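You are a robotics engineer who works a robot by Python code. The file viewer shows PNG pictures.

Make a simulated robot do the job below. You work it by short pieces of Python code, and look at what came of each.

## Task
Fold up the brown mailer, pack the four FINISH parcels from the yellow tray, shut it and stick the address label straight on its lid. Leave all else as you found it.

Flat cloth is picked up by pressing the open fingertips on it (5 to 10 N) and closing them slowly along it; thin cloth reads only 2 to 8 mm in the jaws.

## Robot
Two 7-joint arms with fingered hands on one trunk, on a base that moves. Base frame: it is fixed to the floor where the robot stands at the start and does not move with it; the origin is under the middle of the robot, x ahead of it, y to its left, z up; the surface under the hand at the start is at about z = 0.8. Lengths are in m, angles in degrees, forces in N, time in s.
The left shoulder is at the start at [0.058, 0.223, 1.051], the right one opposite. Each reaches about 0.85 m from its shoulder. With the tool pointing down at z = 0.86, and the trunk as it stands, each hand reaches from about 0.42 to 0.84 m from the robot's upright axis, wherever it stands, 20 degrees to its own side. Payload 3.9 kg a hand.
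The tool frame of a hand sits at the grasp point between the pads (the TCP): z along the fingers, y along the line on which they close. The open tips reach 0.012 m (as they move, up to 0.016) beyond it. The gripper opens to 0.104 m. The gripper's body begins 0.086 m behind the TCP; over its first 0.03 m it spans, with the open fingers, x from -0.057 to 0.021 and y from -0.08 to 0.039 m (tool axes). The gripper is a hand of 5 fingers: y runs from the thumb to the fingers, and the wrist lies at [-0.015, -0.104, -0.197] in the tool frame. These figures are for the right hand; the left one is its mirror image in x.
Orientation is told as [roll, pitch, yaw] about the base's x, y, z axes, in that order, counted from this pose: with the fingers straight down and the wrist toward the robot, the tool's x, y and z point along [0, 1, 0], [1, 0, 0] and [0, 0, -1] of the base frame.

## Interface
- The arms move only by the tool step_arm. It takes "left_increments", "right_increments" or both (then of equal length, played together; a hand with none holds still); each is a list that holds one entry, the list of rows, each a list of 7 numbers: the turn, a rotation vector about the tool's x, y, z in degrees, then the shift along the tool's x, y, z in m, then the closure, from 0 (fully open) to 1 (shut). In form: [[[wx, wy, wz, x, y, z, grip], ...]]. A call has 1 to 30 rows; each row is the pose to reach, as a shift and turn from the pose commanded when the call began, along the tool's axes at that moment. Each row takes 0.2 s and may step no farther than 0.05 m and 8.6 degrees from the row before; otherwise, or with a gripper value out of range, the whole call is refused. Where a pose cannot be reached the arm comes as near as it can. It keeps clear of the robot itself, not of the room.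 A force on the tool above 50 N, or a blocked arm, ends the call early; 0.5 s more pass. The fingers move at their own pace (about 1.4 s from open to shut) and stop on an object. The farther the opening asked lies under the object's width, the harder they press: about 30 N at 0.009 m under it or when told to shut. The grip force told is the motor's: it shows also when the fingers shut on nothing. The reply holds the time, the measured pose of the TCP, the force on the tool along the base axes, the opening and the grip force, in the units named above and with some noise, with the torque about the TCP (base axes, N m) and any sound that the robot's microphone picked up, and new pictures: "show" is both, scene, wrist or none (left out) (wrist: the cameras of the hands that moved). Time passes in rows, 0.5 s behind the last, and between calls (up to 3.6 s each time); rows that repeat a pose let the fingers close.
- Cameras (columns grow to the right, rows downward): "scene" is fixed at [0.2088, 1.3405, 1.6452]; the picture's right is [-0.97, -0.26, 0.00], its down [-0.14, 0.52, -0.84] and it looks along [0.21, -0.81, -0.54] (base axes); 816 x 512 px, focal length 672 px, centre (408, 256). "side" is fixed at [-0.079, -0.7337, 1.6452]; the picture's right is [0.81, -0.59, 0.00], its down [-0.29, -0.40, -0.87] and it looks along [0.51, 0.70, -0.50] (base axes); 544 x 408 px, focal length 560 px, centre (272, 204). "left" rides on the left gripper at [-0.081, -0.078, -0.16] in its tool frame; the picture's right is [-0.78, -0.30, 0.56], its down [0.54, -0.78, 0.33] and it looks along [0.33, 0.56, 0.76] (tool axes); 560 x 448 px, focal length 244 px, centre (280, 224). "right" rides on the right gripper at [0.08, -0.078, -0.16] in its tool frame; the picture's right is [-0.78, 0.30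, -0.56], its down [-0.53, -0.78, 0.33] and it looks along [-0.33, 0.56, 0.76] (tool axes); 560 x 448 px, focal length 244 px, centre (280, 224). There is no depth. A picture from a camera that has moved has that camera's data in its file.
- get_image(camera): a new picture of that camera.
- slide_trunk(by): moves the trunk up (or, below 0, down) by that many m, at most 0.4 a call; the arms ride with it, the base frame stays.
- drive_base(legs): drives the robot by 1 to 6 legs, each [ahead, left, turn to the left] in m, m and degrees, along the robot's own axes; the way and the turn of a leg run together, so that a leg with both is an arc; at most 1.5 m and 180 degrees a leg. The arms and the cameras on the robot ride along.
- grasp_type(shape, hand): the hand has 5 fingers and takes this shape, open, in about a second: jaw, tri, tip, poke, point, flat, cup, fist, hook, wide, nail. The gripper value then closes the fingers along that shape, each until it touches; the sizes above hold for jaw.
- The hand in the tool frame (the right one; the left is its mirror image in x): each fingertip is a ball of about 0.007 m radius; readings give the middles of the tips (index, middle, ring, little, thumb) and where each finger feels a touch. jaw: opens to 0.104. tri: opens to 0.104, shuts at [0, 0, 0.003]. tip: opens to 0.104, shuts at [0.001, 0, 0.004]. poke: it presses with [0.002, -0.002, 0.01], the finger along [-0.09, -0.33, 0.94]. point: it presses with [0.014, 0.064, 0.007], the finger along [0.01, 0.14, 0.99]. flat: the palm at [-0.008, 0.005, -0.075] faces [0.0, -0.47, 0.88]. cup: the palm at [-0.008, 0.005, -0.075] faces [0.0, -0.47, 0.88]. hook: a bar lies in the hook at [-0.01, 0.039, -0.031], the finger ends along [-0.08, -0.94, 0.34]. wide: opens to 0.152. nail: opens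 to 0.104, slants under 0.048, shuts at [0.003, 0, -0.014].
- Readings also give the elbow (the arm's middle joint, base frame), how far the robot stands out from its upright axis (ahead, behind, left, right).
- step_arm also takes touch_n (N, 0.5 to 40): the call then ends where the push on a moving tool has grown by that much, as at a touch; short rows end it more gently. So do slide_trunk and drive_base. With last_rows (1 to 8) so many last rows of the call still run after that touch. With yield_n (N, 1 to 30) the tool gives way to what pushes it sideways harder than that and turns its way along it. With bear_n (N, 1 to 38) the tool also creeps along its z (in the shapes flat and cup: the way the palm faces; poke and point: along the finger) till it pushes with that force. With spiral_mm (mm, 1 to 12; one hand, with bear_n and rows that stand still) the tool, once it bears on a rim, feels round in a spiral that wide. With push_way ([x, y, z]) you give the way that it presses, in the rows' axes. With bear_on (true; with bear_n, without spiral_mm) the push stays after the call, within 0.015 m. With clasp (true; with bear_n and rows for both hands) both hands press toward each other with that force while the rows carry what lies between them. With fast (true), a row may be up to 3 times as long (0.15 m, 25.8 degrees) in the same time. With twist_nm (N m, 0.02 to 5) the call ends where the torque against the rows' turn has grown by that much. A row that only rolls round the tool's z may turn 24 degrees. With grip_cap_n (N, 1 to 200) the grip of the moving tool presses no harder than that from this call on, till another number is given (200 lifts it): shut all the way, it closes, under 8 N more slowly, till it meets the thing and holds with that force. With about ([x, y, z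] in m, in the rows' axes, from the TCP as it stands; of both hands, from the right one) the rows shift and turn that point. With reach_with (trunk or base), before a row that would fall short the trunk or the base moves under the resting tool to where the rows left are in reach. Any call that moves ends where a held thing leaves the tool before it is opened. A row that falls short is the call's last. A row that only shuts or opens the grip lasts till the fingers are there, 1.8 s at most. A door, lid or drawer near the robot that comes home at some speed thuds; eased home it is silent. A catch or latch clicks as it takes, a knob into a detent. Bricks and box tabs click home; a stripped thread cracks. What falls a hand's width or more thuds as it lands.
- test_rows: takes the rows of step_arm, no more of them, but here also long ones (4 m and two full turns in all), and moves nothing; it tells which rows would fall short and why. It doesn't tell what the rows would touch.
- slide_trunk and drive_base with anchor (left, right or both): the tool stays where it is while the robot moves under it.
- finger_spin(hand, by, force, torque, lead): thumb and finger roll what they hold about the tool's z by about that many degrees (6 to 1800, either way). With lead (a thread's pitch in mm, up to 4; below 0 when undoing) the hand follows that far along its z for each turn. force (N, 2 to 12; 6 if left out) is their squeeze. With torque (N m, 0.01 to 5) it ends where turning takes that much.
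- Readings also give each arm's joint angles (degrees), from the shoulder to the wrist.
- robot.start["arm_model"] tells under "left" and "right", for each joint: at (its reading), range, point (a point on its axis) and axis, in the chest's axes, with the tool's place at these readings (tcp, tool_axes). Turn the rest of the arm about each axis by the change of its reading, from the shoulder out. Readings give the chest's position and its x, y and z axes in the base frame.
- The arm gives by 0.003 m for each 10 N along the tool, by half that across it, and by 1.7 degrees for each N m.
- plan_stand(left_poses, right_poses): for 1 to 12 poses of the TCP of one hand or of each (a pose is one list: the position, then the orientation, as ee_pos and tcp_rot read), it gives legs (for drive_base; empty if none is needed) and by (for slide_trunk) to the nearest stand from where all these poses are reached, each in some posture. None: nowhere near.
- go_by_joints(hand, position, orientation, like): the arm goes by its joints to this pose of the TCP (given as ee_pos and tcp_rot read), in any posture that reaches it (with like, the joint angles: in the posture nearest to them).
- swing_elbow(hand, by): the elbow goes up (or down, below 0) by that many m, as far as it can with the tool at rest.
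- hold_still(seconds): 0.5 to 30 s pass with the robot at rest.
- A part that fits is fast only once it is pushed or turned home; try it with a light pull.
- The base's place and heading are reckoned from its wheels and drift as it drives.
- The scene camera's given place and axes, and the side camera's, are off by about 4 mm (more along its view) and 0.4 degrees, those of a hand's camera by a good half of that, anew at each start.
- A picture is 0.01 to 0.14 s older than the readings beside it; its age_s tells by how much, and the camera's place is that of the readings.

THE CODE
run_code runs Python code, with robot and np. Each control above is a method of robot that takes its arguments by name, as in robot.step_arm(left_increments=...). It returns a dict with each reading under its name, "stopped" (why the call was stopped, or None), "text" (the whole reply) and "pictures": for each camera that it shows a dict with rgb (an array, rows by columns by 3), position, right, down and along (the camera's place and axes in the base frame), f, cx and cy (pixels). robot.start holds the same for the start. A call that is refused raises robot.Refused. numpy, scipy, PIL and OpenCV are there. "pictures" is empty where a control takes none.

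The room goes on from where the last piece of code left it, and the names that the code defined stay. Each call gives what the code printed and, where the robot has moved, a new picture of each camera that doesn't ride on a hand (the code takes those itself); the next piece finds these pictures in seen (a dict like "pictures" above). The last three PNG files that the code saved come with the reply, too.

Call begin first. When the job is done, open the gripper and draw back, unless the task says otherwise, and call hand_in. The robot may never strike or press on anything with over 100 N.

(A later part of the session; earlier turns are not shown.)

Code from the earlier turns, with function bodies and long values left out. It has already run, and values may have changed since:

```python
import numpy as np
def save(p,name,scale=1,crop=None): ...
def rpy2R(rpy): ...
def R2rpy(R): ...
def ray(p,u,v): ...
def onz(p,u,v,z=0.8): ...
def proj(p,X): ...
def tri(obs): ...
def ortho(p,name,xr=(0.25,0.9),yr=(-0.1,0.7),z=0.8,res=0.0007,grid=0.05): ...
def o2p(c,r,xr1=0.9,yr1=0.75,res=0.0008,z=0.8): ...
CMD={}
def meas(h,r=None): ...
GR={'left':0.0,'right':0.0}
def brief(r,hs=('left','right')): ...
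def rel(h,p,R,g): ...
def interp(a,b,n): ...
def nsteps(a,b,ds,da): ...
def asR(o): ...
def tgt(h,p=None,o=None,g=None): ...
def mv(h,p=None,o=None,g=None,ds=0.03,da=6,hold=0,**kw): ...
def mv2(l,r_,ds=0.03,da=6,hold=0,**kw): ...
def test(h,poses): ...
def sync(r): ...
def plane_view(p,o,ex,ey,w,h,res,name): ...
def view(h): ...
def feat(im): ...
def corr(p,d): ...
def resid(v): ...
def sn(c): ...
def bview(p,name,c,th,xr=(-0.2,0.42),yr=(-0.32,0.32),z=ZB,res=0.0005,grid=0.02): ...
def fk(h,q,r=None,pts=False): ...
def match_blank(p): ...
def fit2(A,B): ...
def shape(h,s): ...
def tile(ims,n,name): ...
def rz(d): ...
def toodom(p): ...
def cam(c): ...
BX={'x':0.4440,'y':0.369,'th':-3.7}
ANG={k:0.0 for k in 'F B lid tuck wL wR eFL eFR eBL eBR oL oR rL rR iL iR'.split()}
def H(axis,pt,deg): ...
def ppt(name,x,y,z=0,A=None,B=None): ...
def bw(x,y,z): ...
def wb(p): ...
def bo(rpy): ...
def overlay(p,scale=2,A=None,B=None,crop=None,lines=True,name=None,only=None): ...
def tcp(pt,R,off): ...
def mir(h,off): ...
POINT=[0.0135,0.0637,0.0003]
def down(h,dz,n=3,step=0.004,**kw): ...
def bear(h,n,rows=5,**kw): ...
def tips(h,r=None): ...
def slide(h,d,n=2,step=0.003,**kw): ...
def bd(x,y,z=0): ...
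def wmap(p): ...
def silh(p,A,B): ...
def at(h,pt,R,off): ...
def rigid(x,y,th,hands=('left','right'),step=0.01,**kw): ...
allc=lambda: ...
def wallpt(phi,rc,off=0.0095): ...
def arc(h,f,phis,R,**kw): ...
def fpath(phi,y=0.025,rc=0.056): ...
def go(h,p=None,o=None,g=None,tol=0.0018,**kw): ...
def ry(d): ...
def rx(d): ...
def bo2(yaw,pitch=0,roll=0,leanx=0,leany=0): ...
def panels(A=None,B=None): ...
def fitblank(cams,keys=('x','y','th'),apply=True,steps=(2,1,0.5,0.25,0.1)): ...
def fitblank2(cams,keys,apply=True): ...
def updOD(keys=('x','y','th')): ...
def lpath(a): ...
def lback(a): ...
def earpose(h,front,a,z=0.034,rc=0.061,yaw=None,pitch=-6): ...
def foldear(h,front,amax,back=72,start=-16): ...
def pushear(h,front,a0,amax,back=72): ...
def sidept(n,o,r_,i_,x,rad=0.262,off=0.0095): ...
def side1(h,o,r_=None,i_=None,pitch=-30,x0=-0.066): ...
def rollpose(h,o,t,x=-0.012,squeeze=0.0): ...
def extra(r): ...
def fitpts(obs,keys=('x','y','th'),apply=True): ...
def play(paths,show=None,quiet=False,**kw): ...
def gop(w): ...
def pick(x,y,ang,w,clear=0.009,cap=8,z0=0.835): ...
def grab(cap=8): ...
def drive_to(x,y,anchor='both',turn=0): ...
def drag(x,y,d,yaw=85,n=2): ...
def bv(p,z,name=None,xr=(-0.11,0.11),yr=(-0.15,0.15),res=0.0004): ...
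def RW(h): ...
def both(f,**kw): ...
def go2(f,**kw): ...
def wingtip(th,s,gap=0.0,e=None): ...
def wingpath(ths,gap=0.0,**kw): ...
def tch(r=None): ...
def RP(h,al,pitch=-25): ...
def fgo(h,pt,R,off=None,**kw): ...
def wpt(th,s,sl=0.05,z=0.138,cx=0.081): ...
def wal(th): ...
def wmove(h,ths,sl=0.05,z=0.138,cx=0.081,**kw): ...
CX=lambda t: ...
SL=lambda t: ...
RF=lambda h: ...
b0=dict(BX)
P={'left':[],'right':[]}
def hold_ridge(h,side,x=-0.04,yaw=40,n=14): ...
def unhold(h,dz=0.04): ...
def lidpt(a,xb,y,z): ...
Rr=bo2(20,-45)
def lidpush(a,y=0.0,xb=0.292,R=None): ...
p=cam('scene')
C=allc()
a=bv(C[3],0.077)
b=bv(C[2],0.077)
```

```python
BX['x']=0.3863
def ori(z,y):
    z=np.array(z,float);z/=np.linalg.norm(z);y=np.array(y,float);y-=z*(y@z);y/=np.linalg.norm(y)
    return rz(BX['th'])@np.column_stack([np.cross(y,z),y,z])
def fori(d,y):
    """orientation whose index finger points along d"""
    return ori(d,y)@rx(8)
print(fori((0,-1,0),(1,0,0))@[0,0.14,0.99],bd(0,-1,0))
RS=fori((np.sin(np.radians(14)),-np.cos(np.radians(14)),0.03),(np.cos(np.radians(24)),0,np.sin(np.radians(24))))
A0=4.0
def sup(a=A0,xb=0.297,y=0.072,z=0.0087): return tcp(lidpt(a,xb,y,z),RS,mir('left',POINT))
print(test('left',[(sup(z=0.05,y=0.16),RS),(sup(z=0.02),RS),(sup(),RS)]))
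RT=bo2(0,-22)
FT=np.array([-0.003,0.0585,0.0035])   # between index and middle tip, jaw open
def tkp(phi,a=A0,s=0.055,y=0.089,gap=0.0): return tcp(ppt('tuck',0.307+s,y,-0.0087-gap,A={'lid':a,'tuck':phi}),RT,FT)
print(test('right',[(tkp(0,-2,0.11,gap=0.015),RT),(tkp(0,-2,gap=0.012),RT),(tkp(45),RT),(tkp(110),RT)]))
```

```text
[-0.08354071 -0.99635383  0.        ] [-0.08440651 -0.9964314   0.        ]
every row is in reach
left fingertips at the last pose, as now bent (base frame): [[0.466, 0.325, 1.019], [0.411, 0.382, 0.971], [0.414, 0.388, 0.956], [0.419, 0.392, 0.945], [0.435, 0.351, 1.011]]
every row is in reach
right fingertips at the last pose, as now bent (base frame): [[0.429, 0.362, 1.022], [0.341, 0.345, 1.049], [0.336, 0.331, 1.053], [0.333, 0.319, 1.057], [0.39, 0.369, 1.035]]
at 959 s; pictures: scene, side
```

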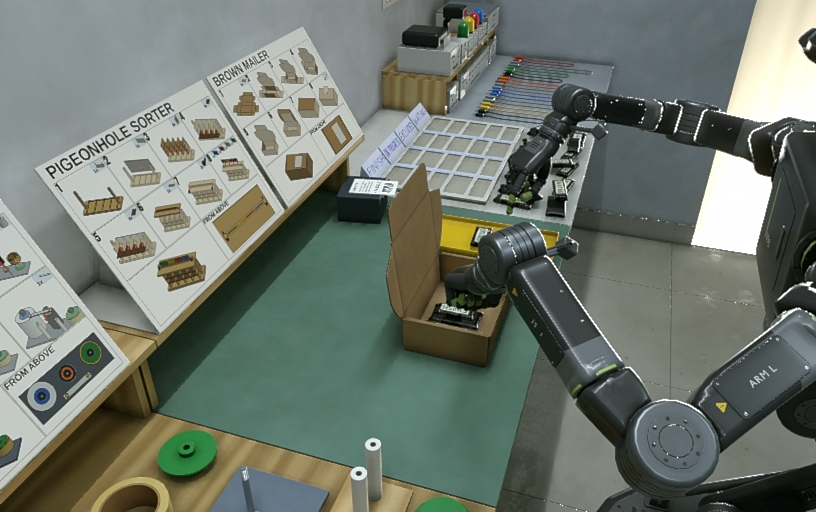

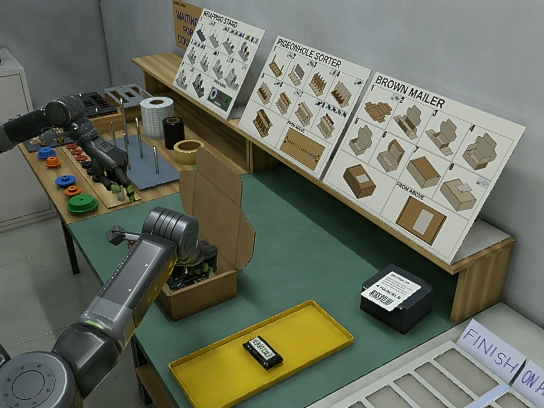

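```python
shape('right','jaw')
go('right',tcp(bw(0.0,-0.05,0.335),RT,FT),RT,quiet=True)
go('right',tkp(0,-2,0.105,gap=0.016),RT,quiet=True)
go('right',tkp(0,-2,0.055,gap=0.014),RT)
go('left',sup(z=0.06,y=0.17),RS,quiet=True)
go('left',sup(z=0.02),RS,quiet=True)
go('left',sup(),RS)
print(tips('left').round(3),tips('right').round(3));tch()
C=allc()
overlay(C[3],2,name='r1.png'); overlay(C[2],2,name='l1.png')
```

```text
t=968.3 stop=None
 r p=[0.4682, 0.3435, 1.0617] rpy=[-0.2, -22.1, -4.8] F=[-0.6, -0.4, -0.7] T=[0.04, 0.0, 0.0] op=0.1041 gf=0.0
t=975.9 stop=None
 l p=[0.4155, 0.3246, 0.9799] rpy=[-87.9, -24.4, 1.2] F=[-0.7, 0.5, 0.1] T=[0.01, 0.02, -0.01] op=0.0957 gf=0.1
[[0.074 0.072 0.218]
 [0.015 0.124 0.17 ]
 [0.017 0.13  0.155]
 [0.022 0.135 0.144]
 [0.041 0.097 0.209]] [[0.126 0.097 0.278]
 [0.131 0.08  0.281]
 [0.129 0.064 0.283]
 [0.119 0.048 0.302]
 [0.019 0.091 0.238]]
at 976 s; pictures: scene, side, r1.png, l1.png
```

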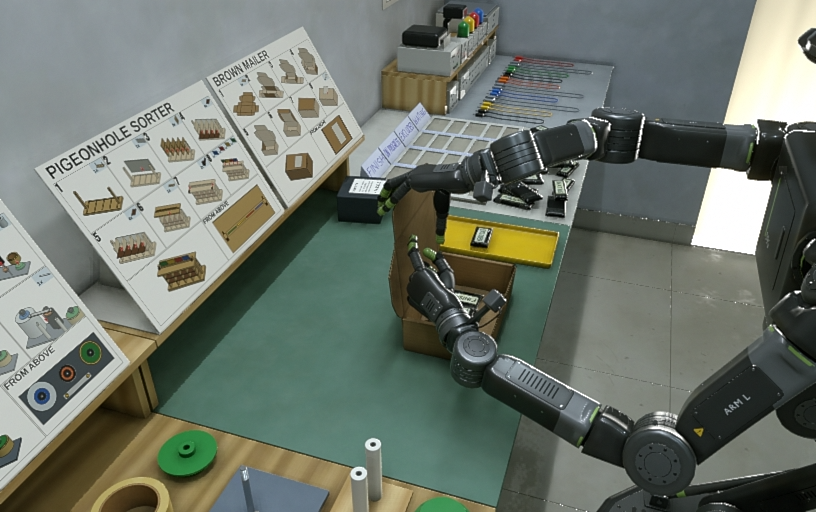

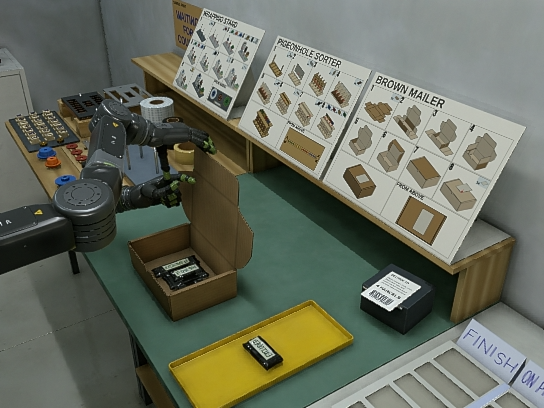

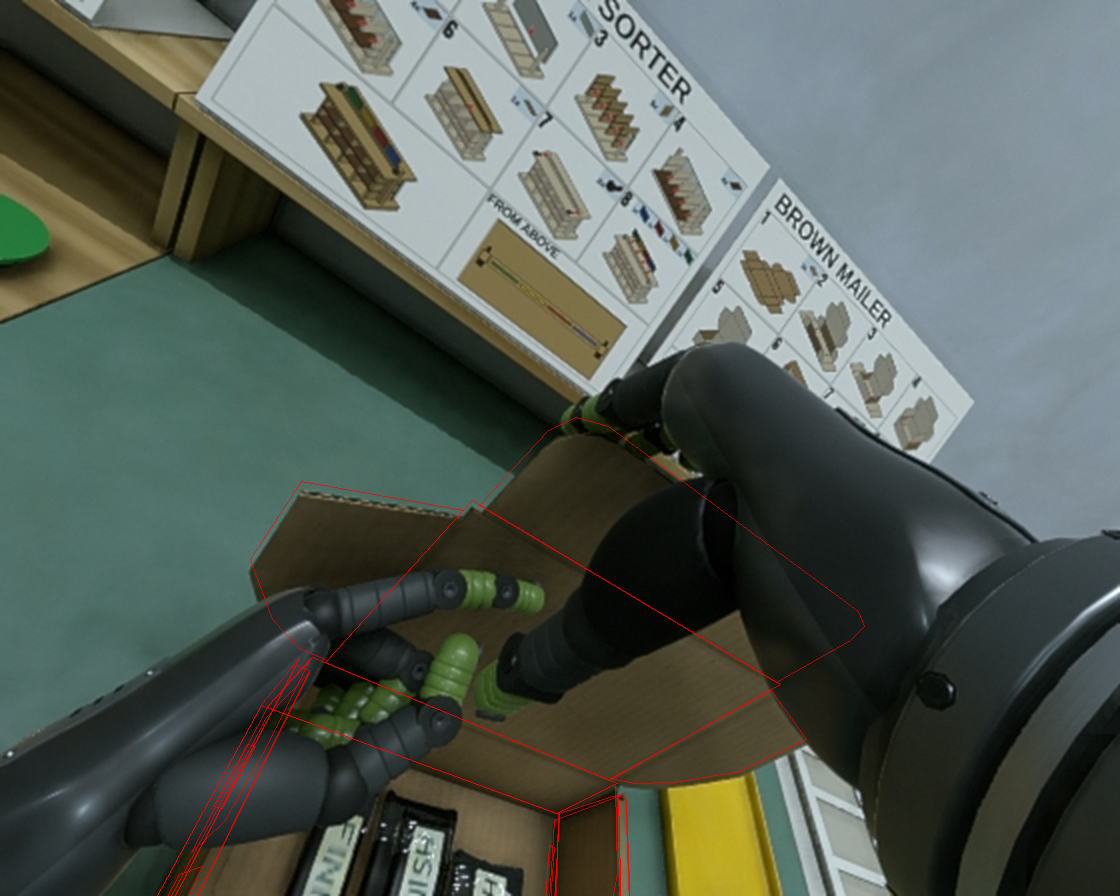

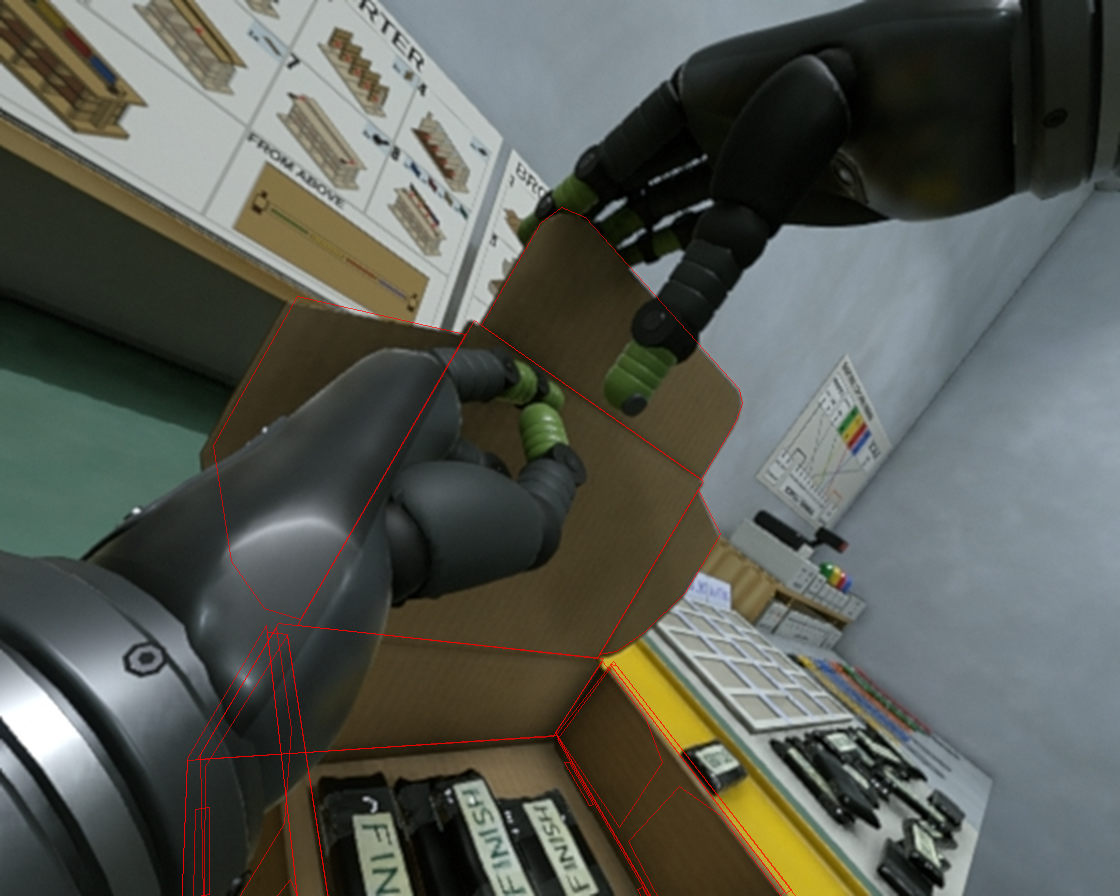

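```python
P=[(tkp(0,-2,gap=g_),RT,0) for g_ in (0.010,0.006,0.003)]+[(tkp(0,a,gap=0.003),RT,0) for a in (-1,0,1,2,3,4)]
P+=[(tkp(ph,gap=0.003),RT,0) for ph in list(range(4,53,4))+[52,52]]
r=play({'right':P},touch_n=8);brief(r,('left',));tch()
C=allc()
overlay(C[3],2,A={'lid':4,'tuck':52},name='r1.png'); overlay(C[2],2,A={'lid':4,'tuck':52},name='l1.png')
```

```text
t=981.2 stop=None
 r p=[0.3876, 0.3506, 1.0534] rpy=[-0.2, -22.3, -4.9] F=[2.9, -2.2, 2.9] T=[-0.05, -0.04, -0.03] op=0.1041 gf=0.0
 left_touch: [[-0.0102, 0.0677, -0.003], None, None, None, None]
 right_touch: [[0.0056, 0.0499, -0.0005], [-0.012, 0.054, 0.0051], [-0.028, 0.0547, 0.0016], None, None]
t=981.2 stop=None
 l p=[0.4152, 0.3233, 0.9791] rpy=[-87.9, -24.3, 1.3] F=[-3.8, 0.8, -2.8] T=[-0.07, -0.06, 0.1] op=0.0957 gf=0.0
 left_touch: [[-0.0102, 0.0677, -0.003], None, None, None, None]
 right_touch: [[0.0056, 0.0499, -0.0005], [-0.012, 0.054, 0.0051], [-0.028, 0.0547, 0.0016], None, None]
left [[0.0802, 0.0751, 0.2163], None, None, None, None]
right [[0.0396, 0.0968, 0.2728], [0.0454, 0.0791, 0.2692], [0.0447, 0.0632, 0.2728], None, None]
at 981 s; pictures: scene, side, r1.png, l1.png
```

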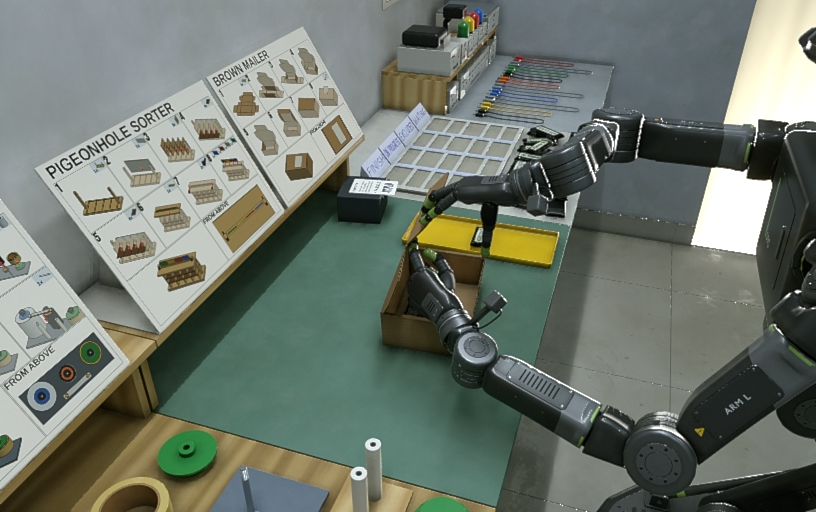

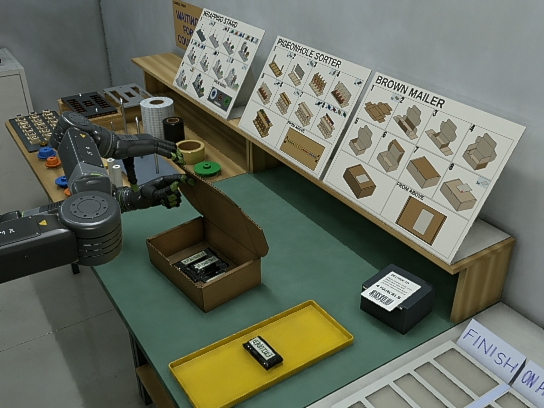

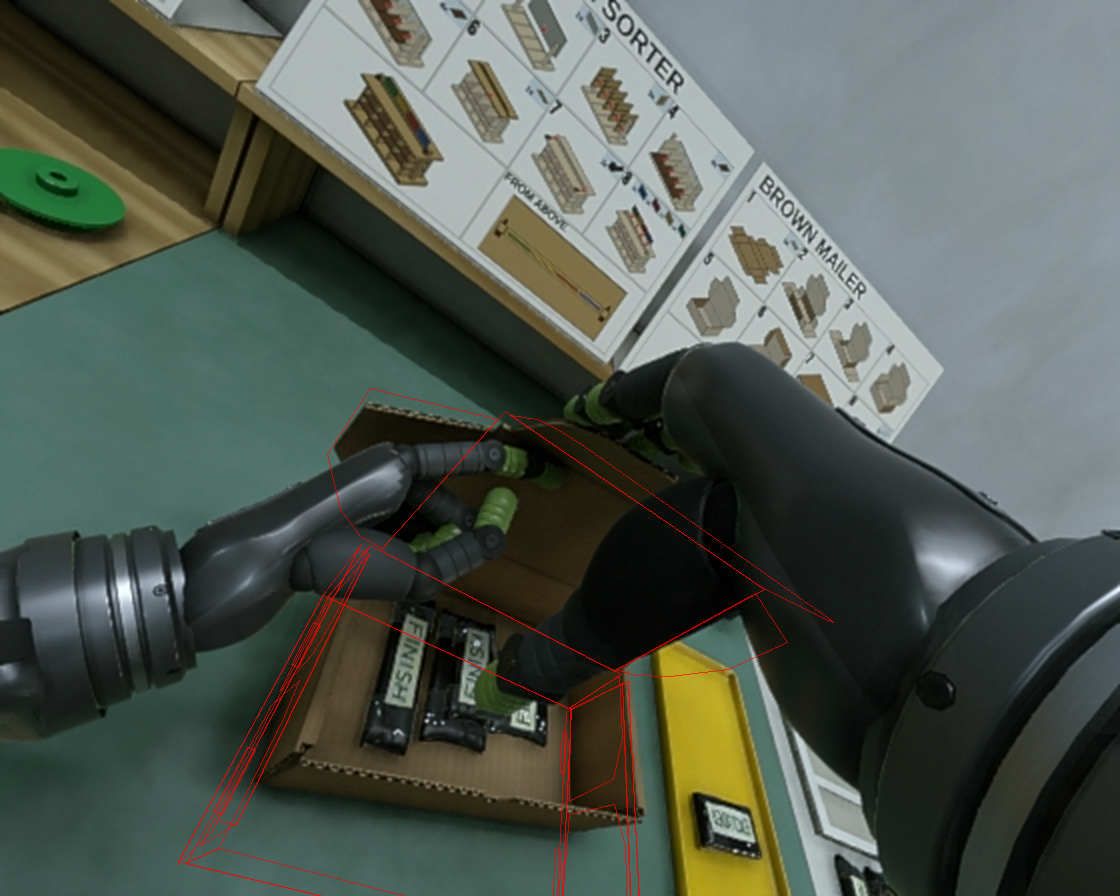

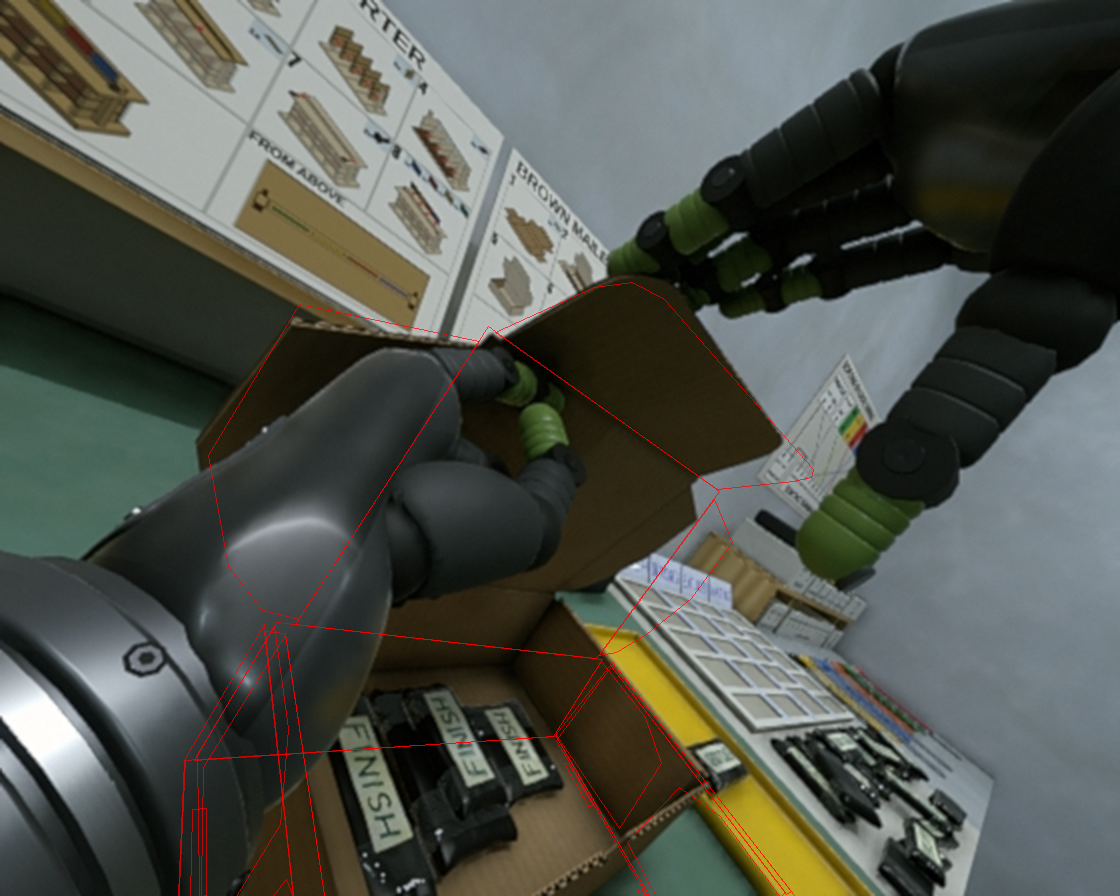

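```python
BXs=dict(BX)
obs=[(C[3],'floor',(-0.08,0.1235,0),(262/2,783/2)),(C[3],'F',(-0.152,0.12,0),(300/2,757/2)),(C[3],'F',(-0.152,-0.12,0),(640/2,820/2)),
(C[2],'lid',(0.307,-0.112,0),(694/2,478/2)),(C[2],'lid',(0.307,0.112,0),(488/2,333/2)),(C[2],'tuck',(0.372,-0.099,0),(782/2,440/2)),(C[2],'lid',(0.152,-0.112,0),(556/2,592/2)),(C[2],'F',(-0.152,-0.12,0),(706/2,787/2)),
(C[1],'floor',(-0.08,-0.1235,0),(204,314)),(C[1],'floor',(0.08,-0.1235,0),(262,283))]
ANG.update(lid=24,tuck=28);BX['x']+=0.05
fitpts(obs,['x','y','th','lid','tuck'])
overlay(C[3],2,name='r1.png'); overlay(C[2],2,name='l1.png');overlay(C[1],4,name='s1.png',crop=(100,110,300,330))
```

```text
pts {'x': 0.4393, 'y': 0.2485, 'th': 1.8504, 'lid': 19.2036, 'tuck': 22.3039} 5.0
at 981 s; pictures: r1.png, l1.png, s1.png
```

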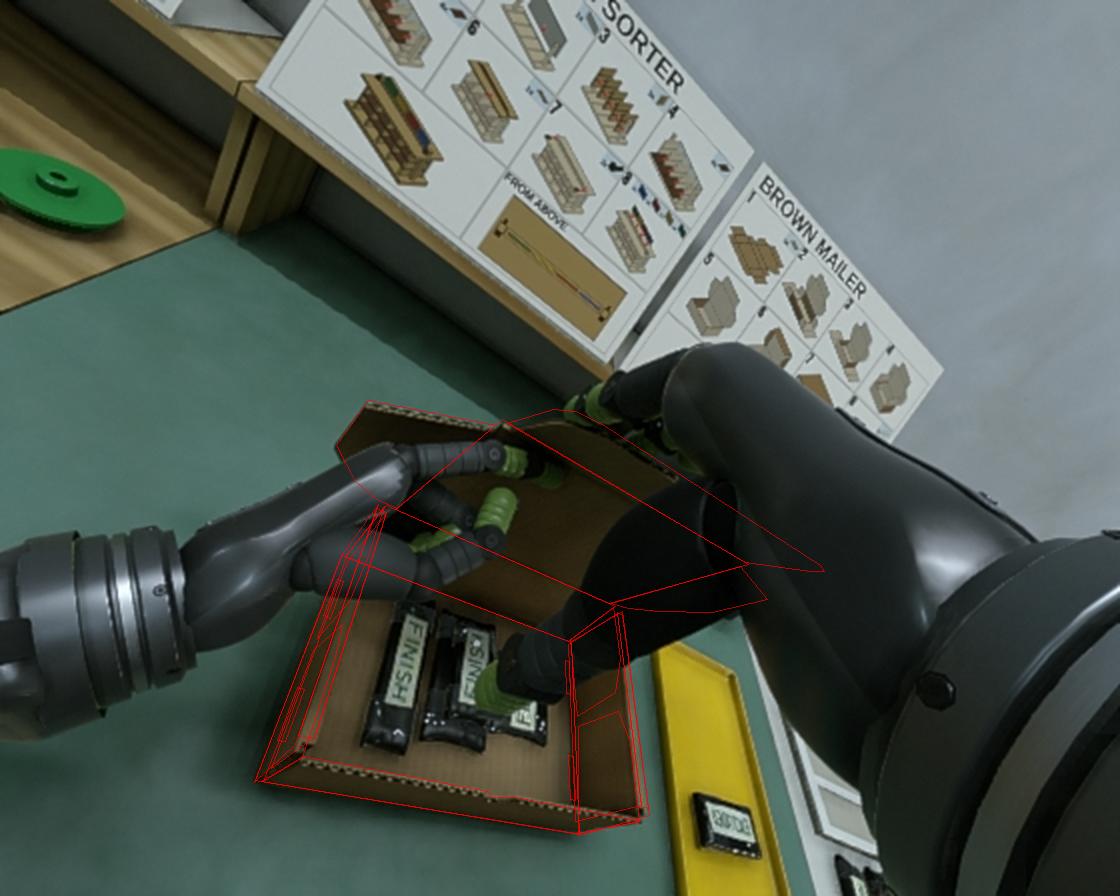

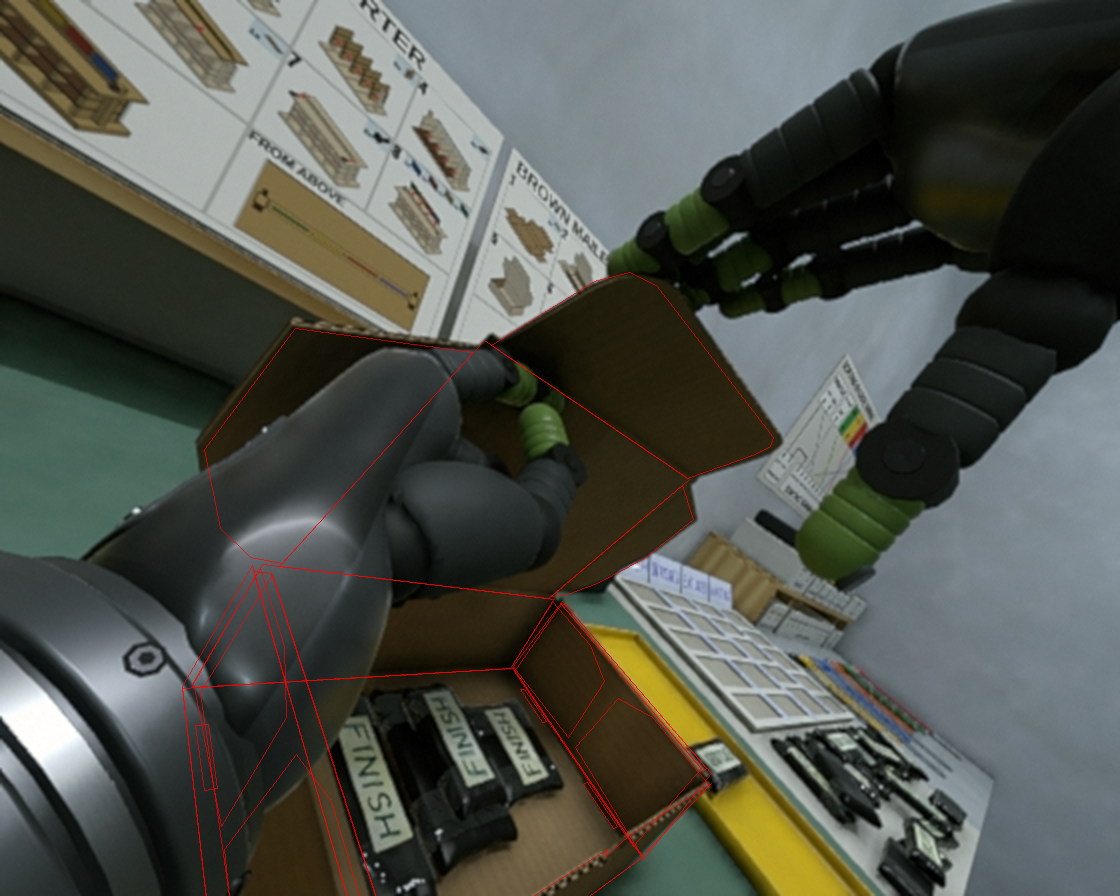

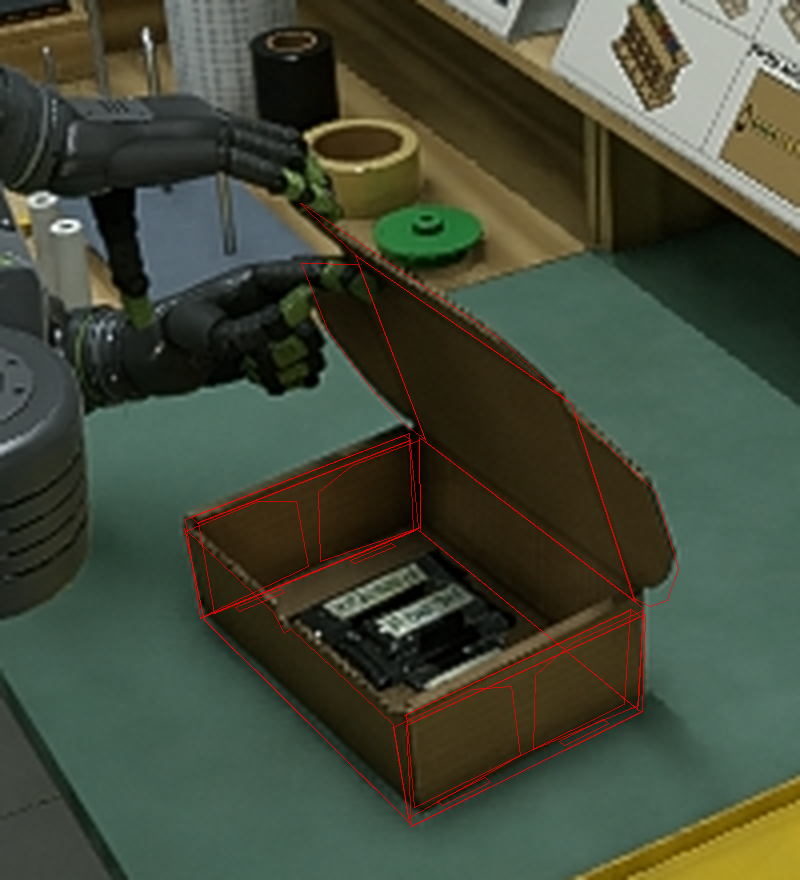

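```python
print(tips('left').round(4),tips('right').round(4));tch()
print(wb(ppt('lid',0.307,0.08,0)).round(4),wb(ppt('tuck',0.367,0.08,0)).round(4))
def arc_about(h,c,axis,angs,dr=None,**kw):
    """carry the tool point off (no turn) round an axis"""
    pass
p0,R0=CMD['right'];f0=p0+R0@FT
c0=ppt('lid',0.307,0,0);v=wb(f0)-wb(c0);rad=np.hypot(v[0],v[2]);ps0=np.degrees(np.arctan2(-v[0],v[2]));print(rad,ps0,v[1])
def tk2(ps,rad,c=None,y=None):
    c=wb(c0) if c is None else c
    return tcp(bw(c[0]-rad*np.sin(np.radians(ps)),v[1] if y is None else y,c[2]+rad*np.cos(np.radians(ps))),R0,FT)
P=[(tk2(ps0+d,rad-0.004*d/36),R0,0) for d in list(range(4,37,4))+[36,36]]
r=play({'right':P},touch_n=6);brief(r,('left',));tch()
C=allc()
A={'tuck':ANG['tuck']+36}
overlay(C[3],2,A=A,name='r1.png'); overlay(C[2],2,A=A,name='l1.png');overlay(C[1],4,A=A,name='s1.png',crop=(100,110,300,330))
```

```text
[[ 0.0282  0.0751  0.2163]
 [-0.0238  0.1328  0.1691]
 [-0.0212  0.1382  0.1545]
 [-0.0158  0.1426  0.1436]
 [-0.0009  0.1023  0.2086]] [[ 0.0067  0.1048  0.2722]
 [ 0.0077  0.0866  0.2723]
 [ 0.0034  0.0707  0.2763]
 [-0.0089  0.0551  0.2934]
 [-0.1031  0.1096  0.229 ]]
left [[0.0358, 0.0776, 0.2163], None, None, None, None]
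right [[-0.0021, 0.1039, 0.2728], [0.0017, 0.0857, 0.2692], [-0.0009, 0.0699, 0.2728], None, None]
[0.0444 0.08   0.2239] [0.0078 0.08   0.2715]
0.061686930624601705 38.156421016855795 0.09509582929328847
t=983.9 stop=None
 r p=[0.3692, 0.3505, 1.0234] rpy=[0.2, -22.3, -5.0] F=[4.3, -1.2, 4.9] T=[-0.03, -0.17, -0.01] op=0.1005 gf=0.0
 left_touch: [[-0.0151, 0.0693, -0.0035], None, None, None, None]
 right_touch: [[0.0052, 0.0509, 0.0088], [-0.0111, 0.0527, 0.0081], None, None, None]
t=983.9 stop=None
 l p=[0.4149, 0.3228, 0.9772] rpy=[-87.8, -24.0, 1.1] F=[-3.6, 0.8, -4.3] T=[-0.02, 0.11, 0.06] op=0.0957 gf=0.0
 left_touch: [[-0.0151, 0.0693, -0.0035], None, None, None, None]
 right_touch: [[0.0052, 0.0509, 0.0088], [-0.0111, 0.0527, 0.0081], None, None, None]
left [[0.0257, 0.1029, 0.2218], None, None, None, None]
right [[-0.0242, 0.1, 0.2528], [-0.0266, 0.0838, 0.2539], None, None, None]
at 984 s; pictures: scene, side, r1.png, l1.png, s1.png
```

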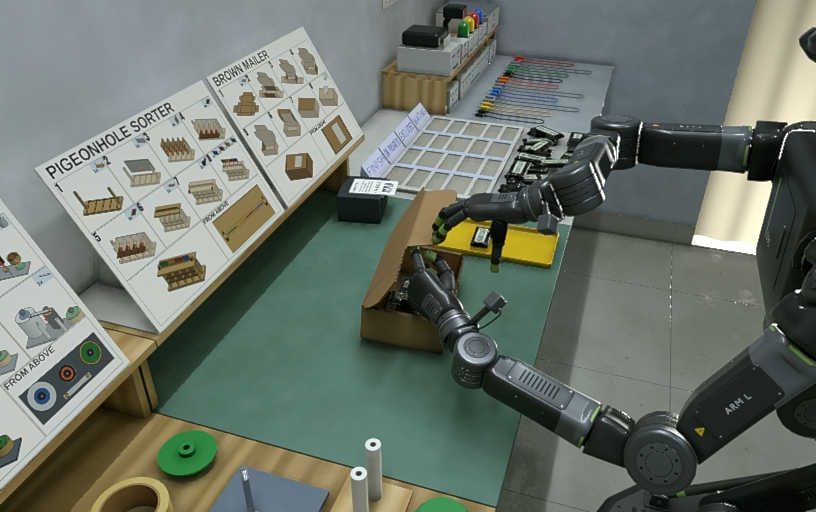

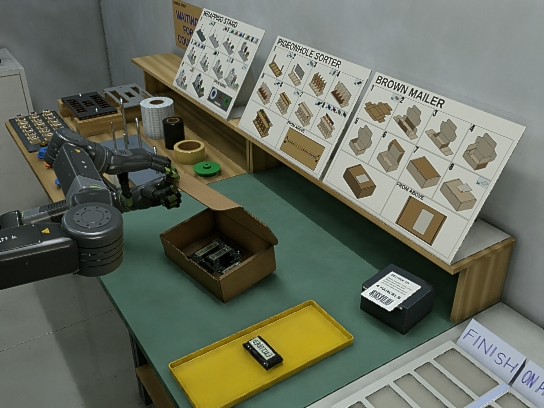

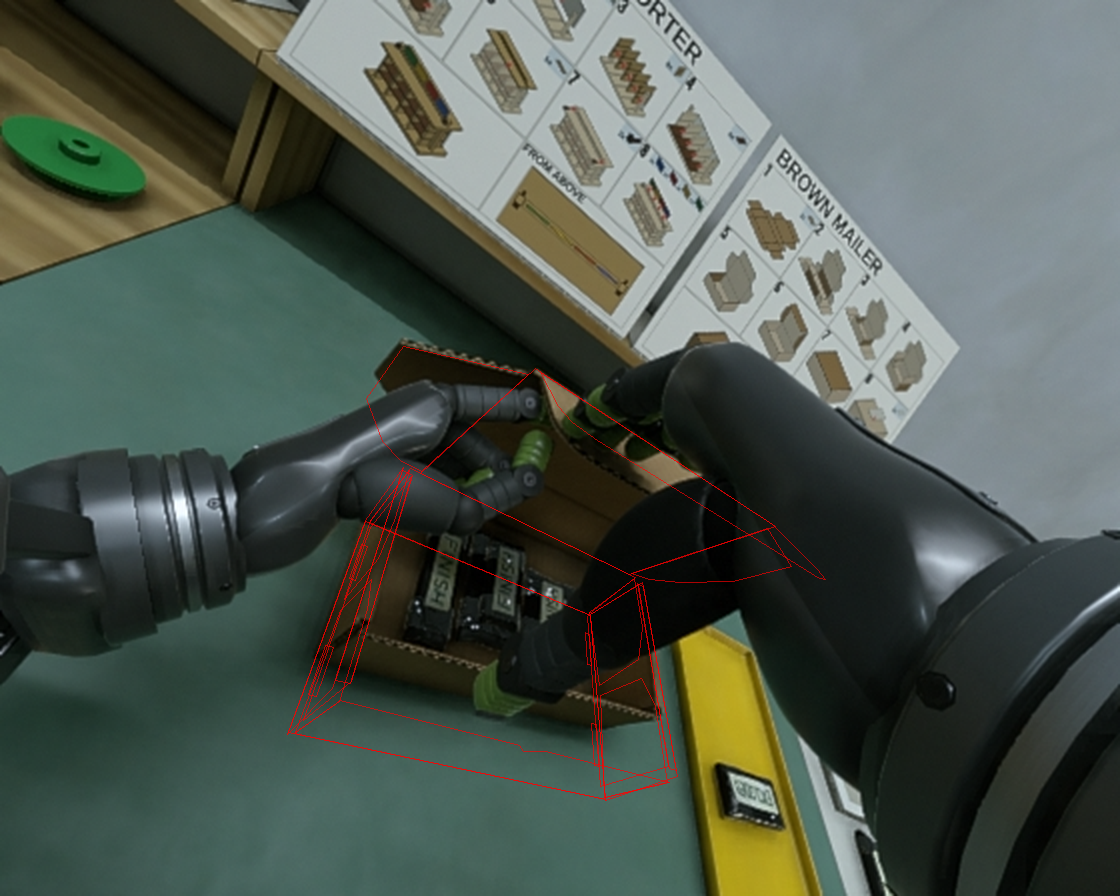

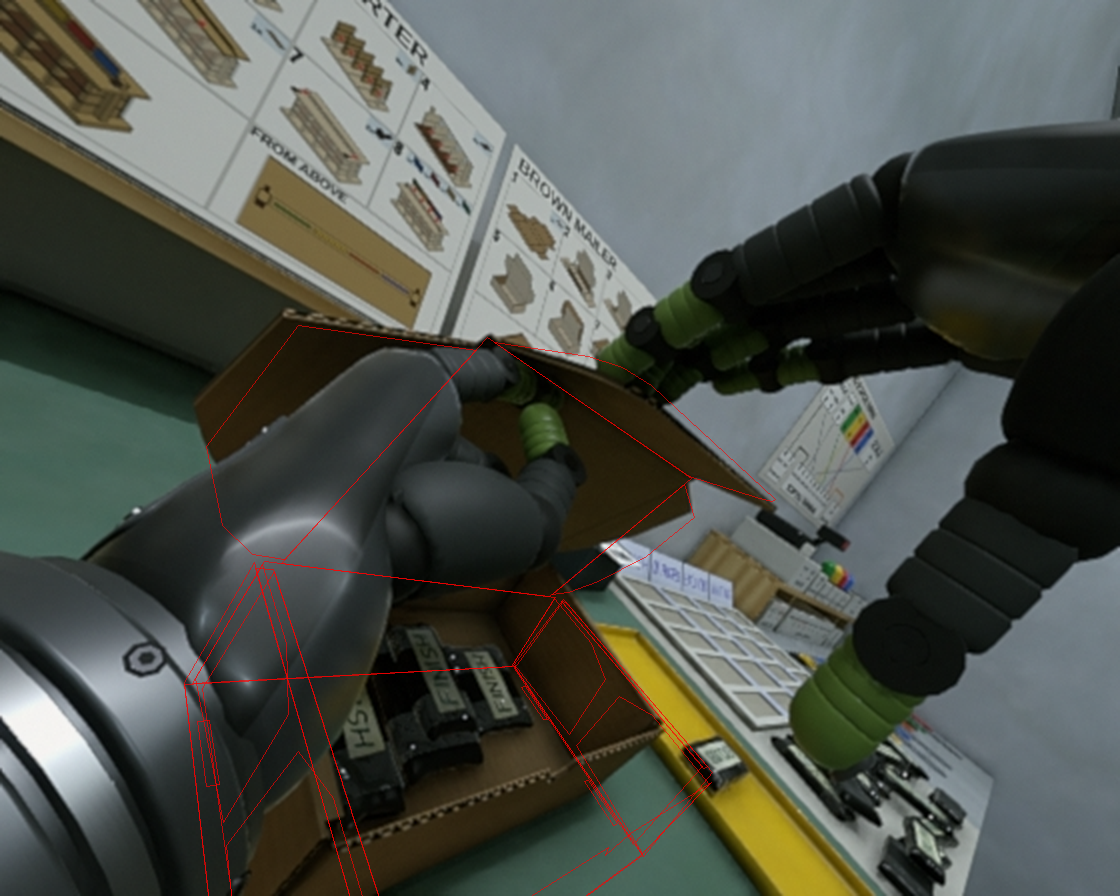

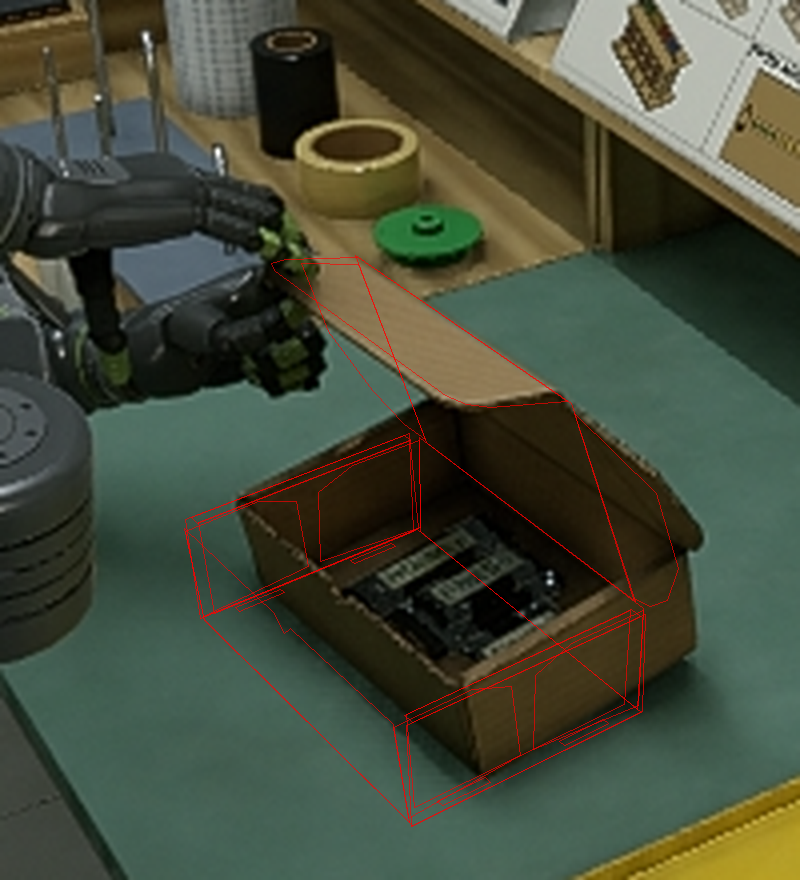

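```python
P=[(tk2(ps0+d,rad+0.0),R0,0) for d in range(33,-13,-3)]+[(tk2(ps0-14,rad+0.012),R0,0),(tk2(ps0-16,rad+0.03),R0,0),(tk2(ps0-16,rad+0.045),R0,0)]
r=play({'right':P});tch()
mv('left',CMD['left'][0]+bd(-0.03,0.02,-0.01),ds=0.006,quiet=True)
mv('left',CMD['left'][0]+bd(-0.04,0.10,0.0),ds=0.02,quiet=True)
mv('right',CMD['right'][0]+bd(-0.10,-0.08,0.01),ds=0.02,quiet=True)
BX['x']=0.47
go('right',bw(-0.12,-0.22,0.19),bo2(50,0),quiet=True)
go('left',bw(-0.12,0.22,0.19),bo2(-50,0),quiet=True)
C=allc()
ANG.update(lid=18,tuck=25);BX.update(x=0.48,y=0.25,th=0)
fitblank2([C[2],C[3],C[0]],['x','y','th','lid','tuck'])
overlay(C[3],2,name='r1.png'); overlay(C[2],2,name='l1.png');overlay(C[0],3,name='s1.png',crop=(310,130,540,380))
```

```text
t=988.5 stop=None
 r p=[0.3844, 0.352, 1.1047] rpy=[0.2, -21.8, -4.9] F=[-0.6, -1.0, 1.0] T=[0.02, 0.03, 0.01] op=0.1020 gf=0.1
fit {'x': 0.472, 'y': 0.2587, 'th': 14.55, 'lid': 15.75, 'tuck': 19.75}
fit2 {'x': 0.472, 'y': 0.2586, 'th': 14.8607, 'lid': 14.1901, 'tuck': 25.5414}
at 1004 s; pictures: scene, side, r1.png, l1.png, s1.png
```

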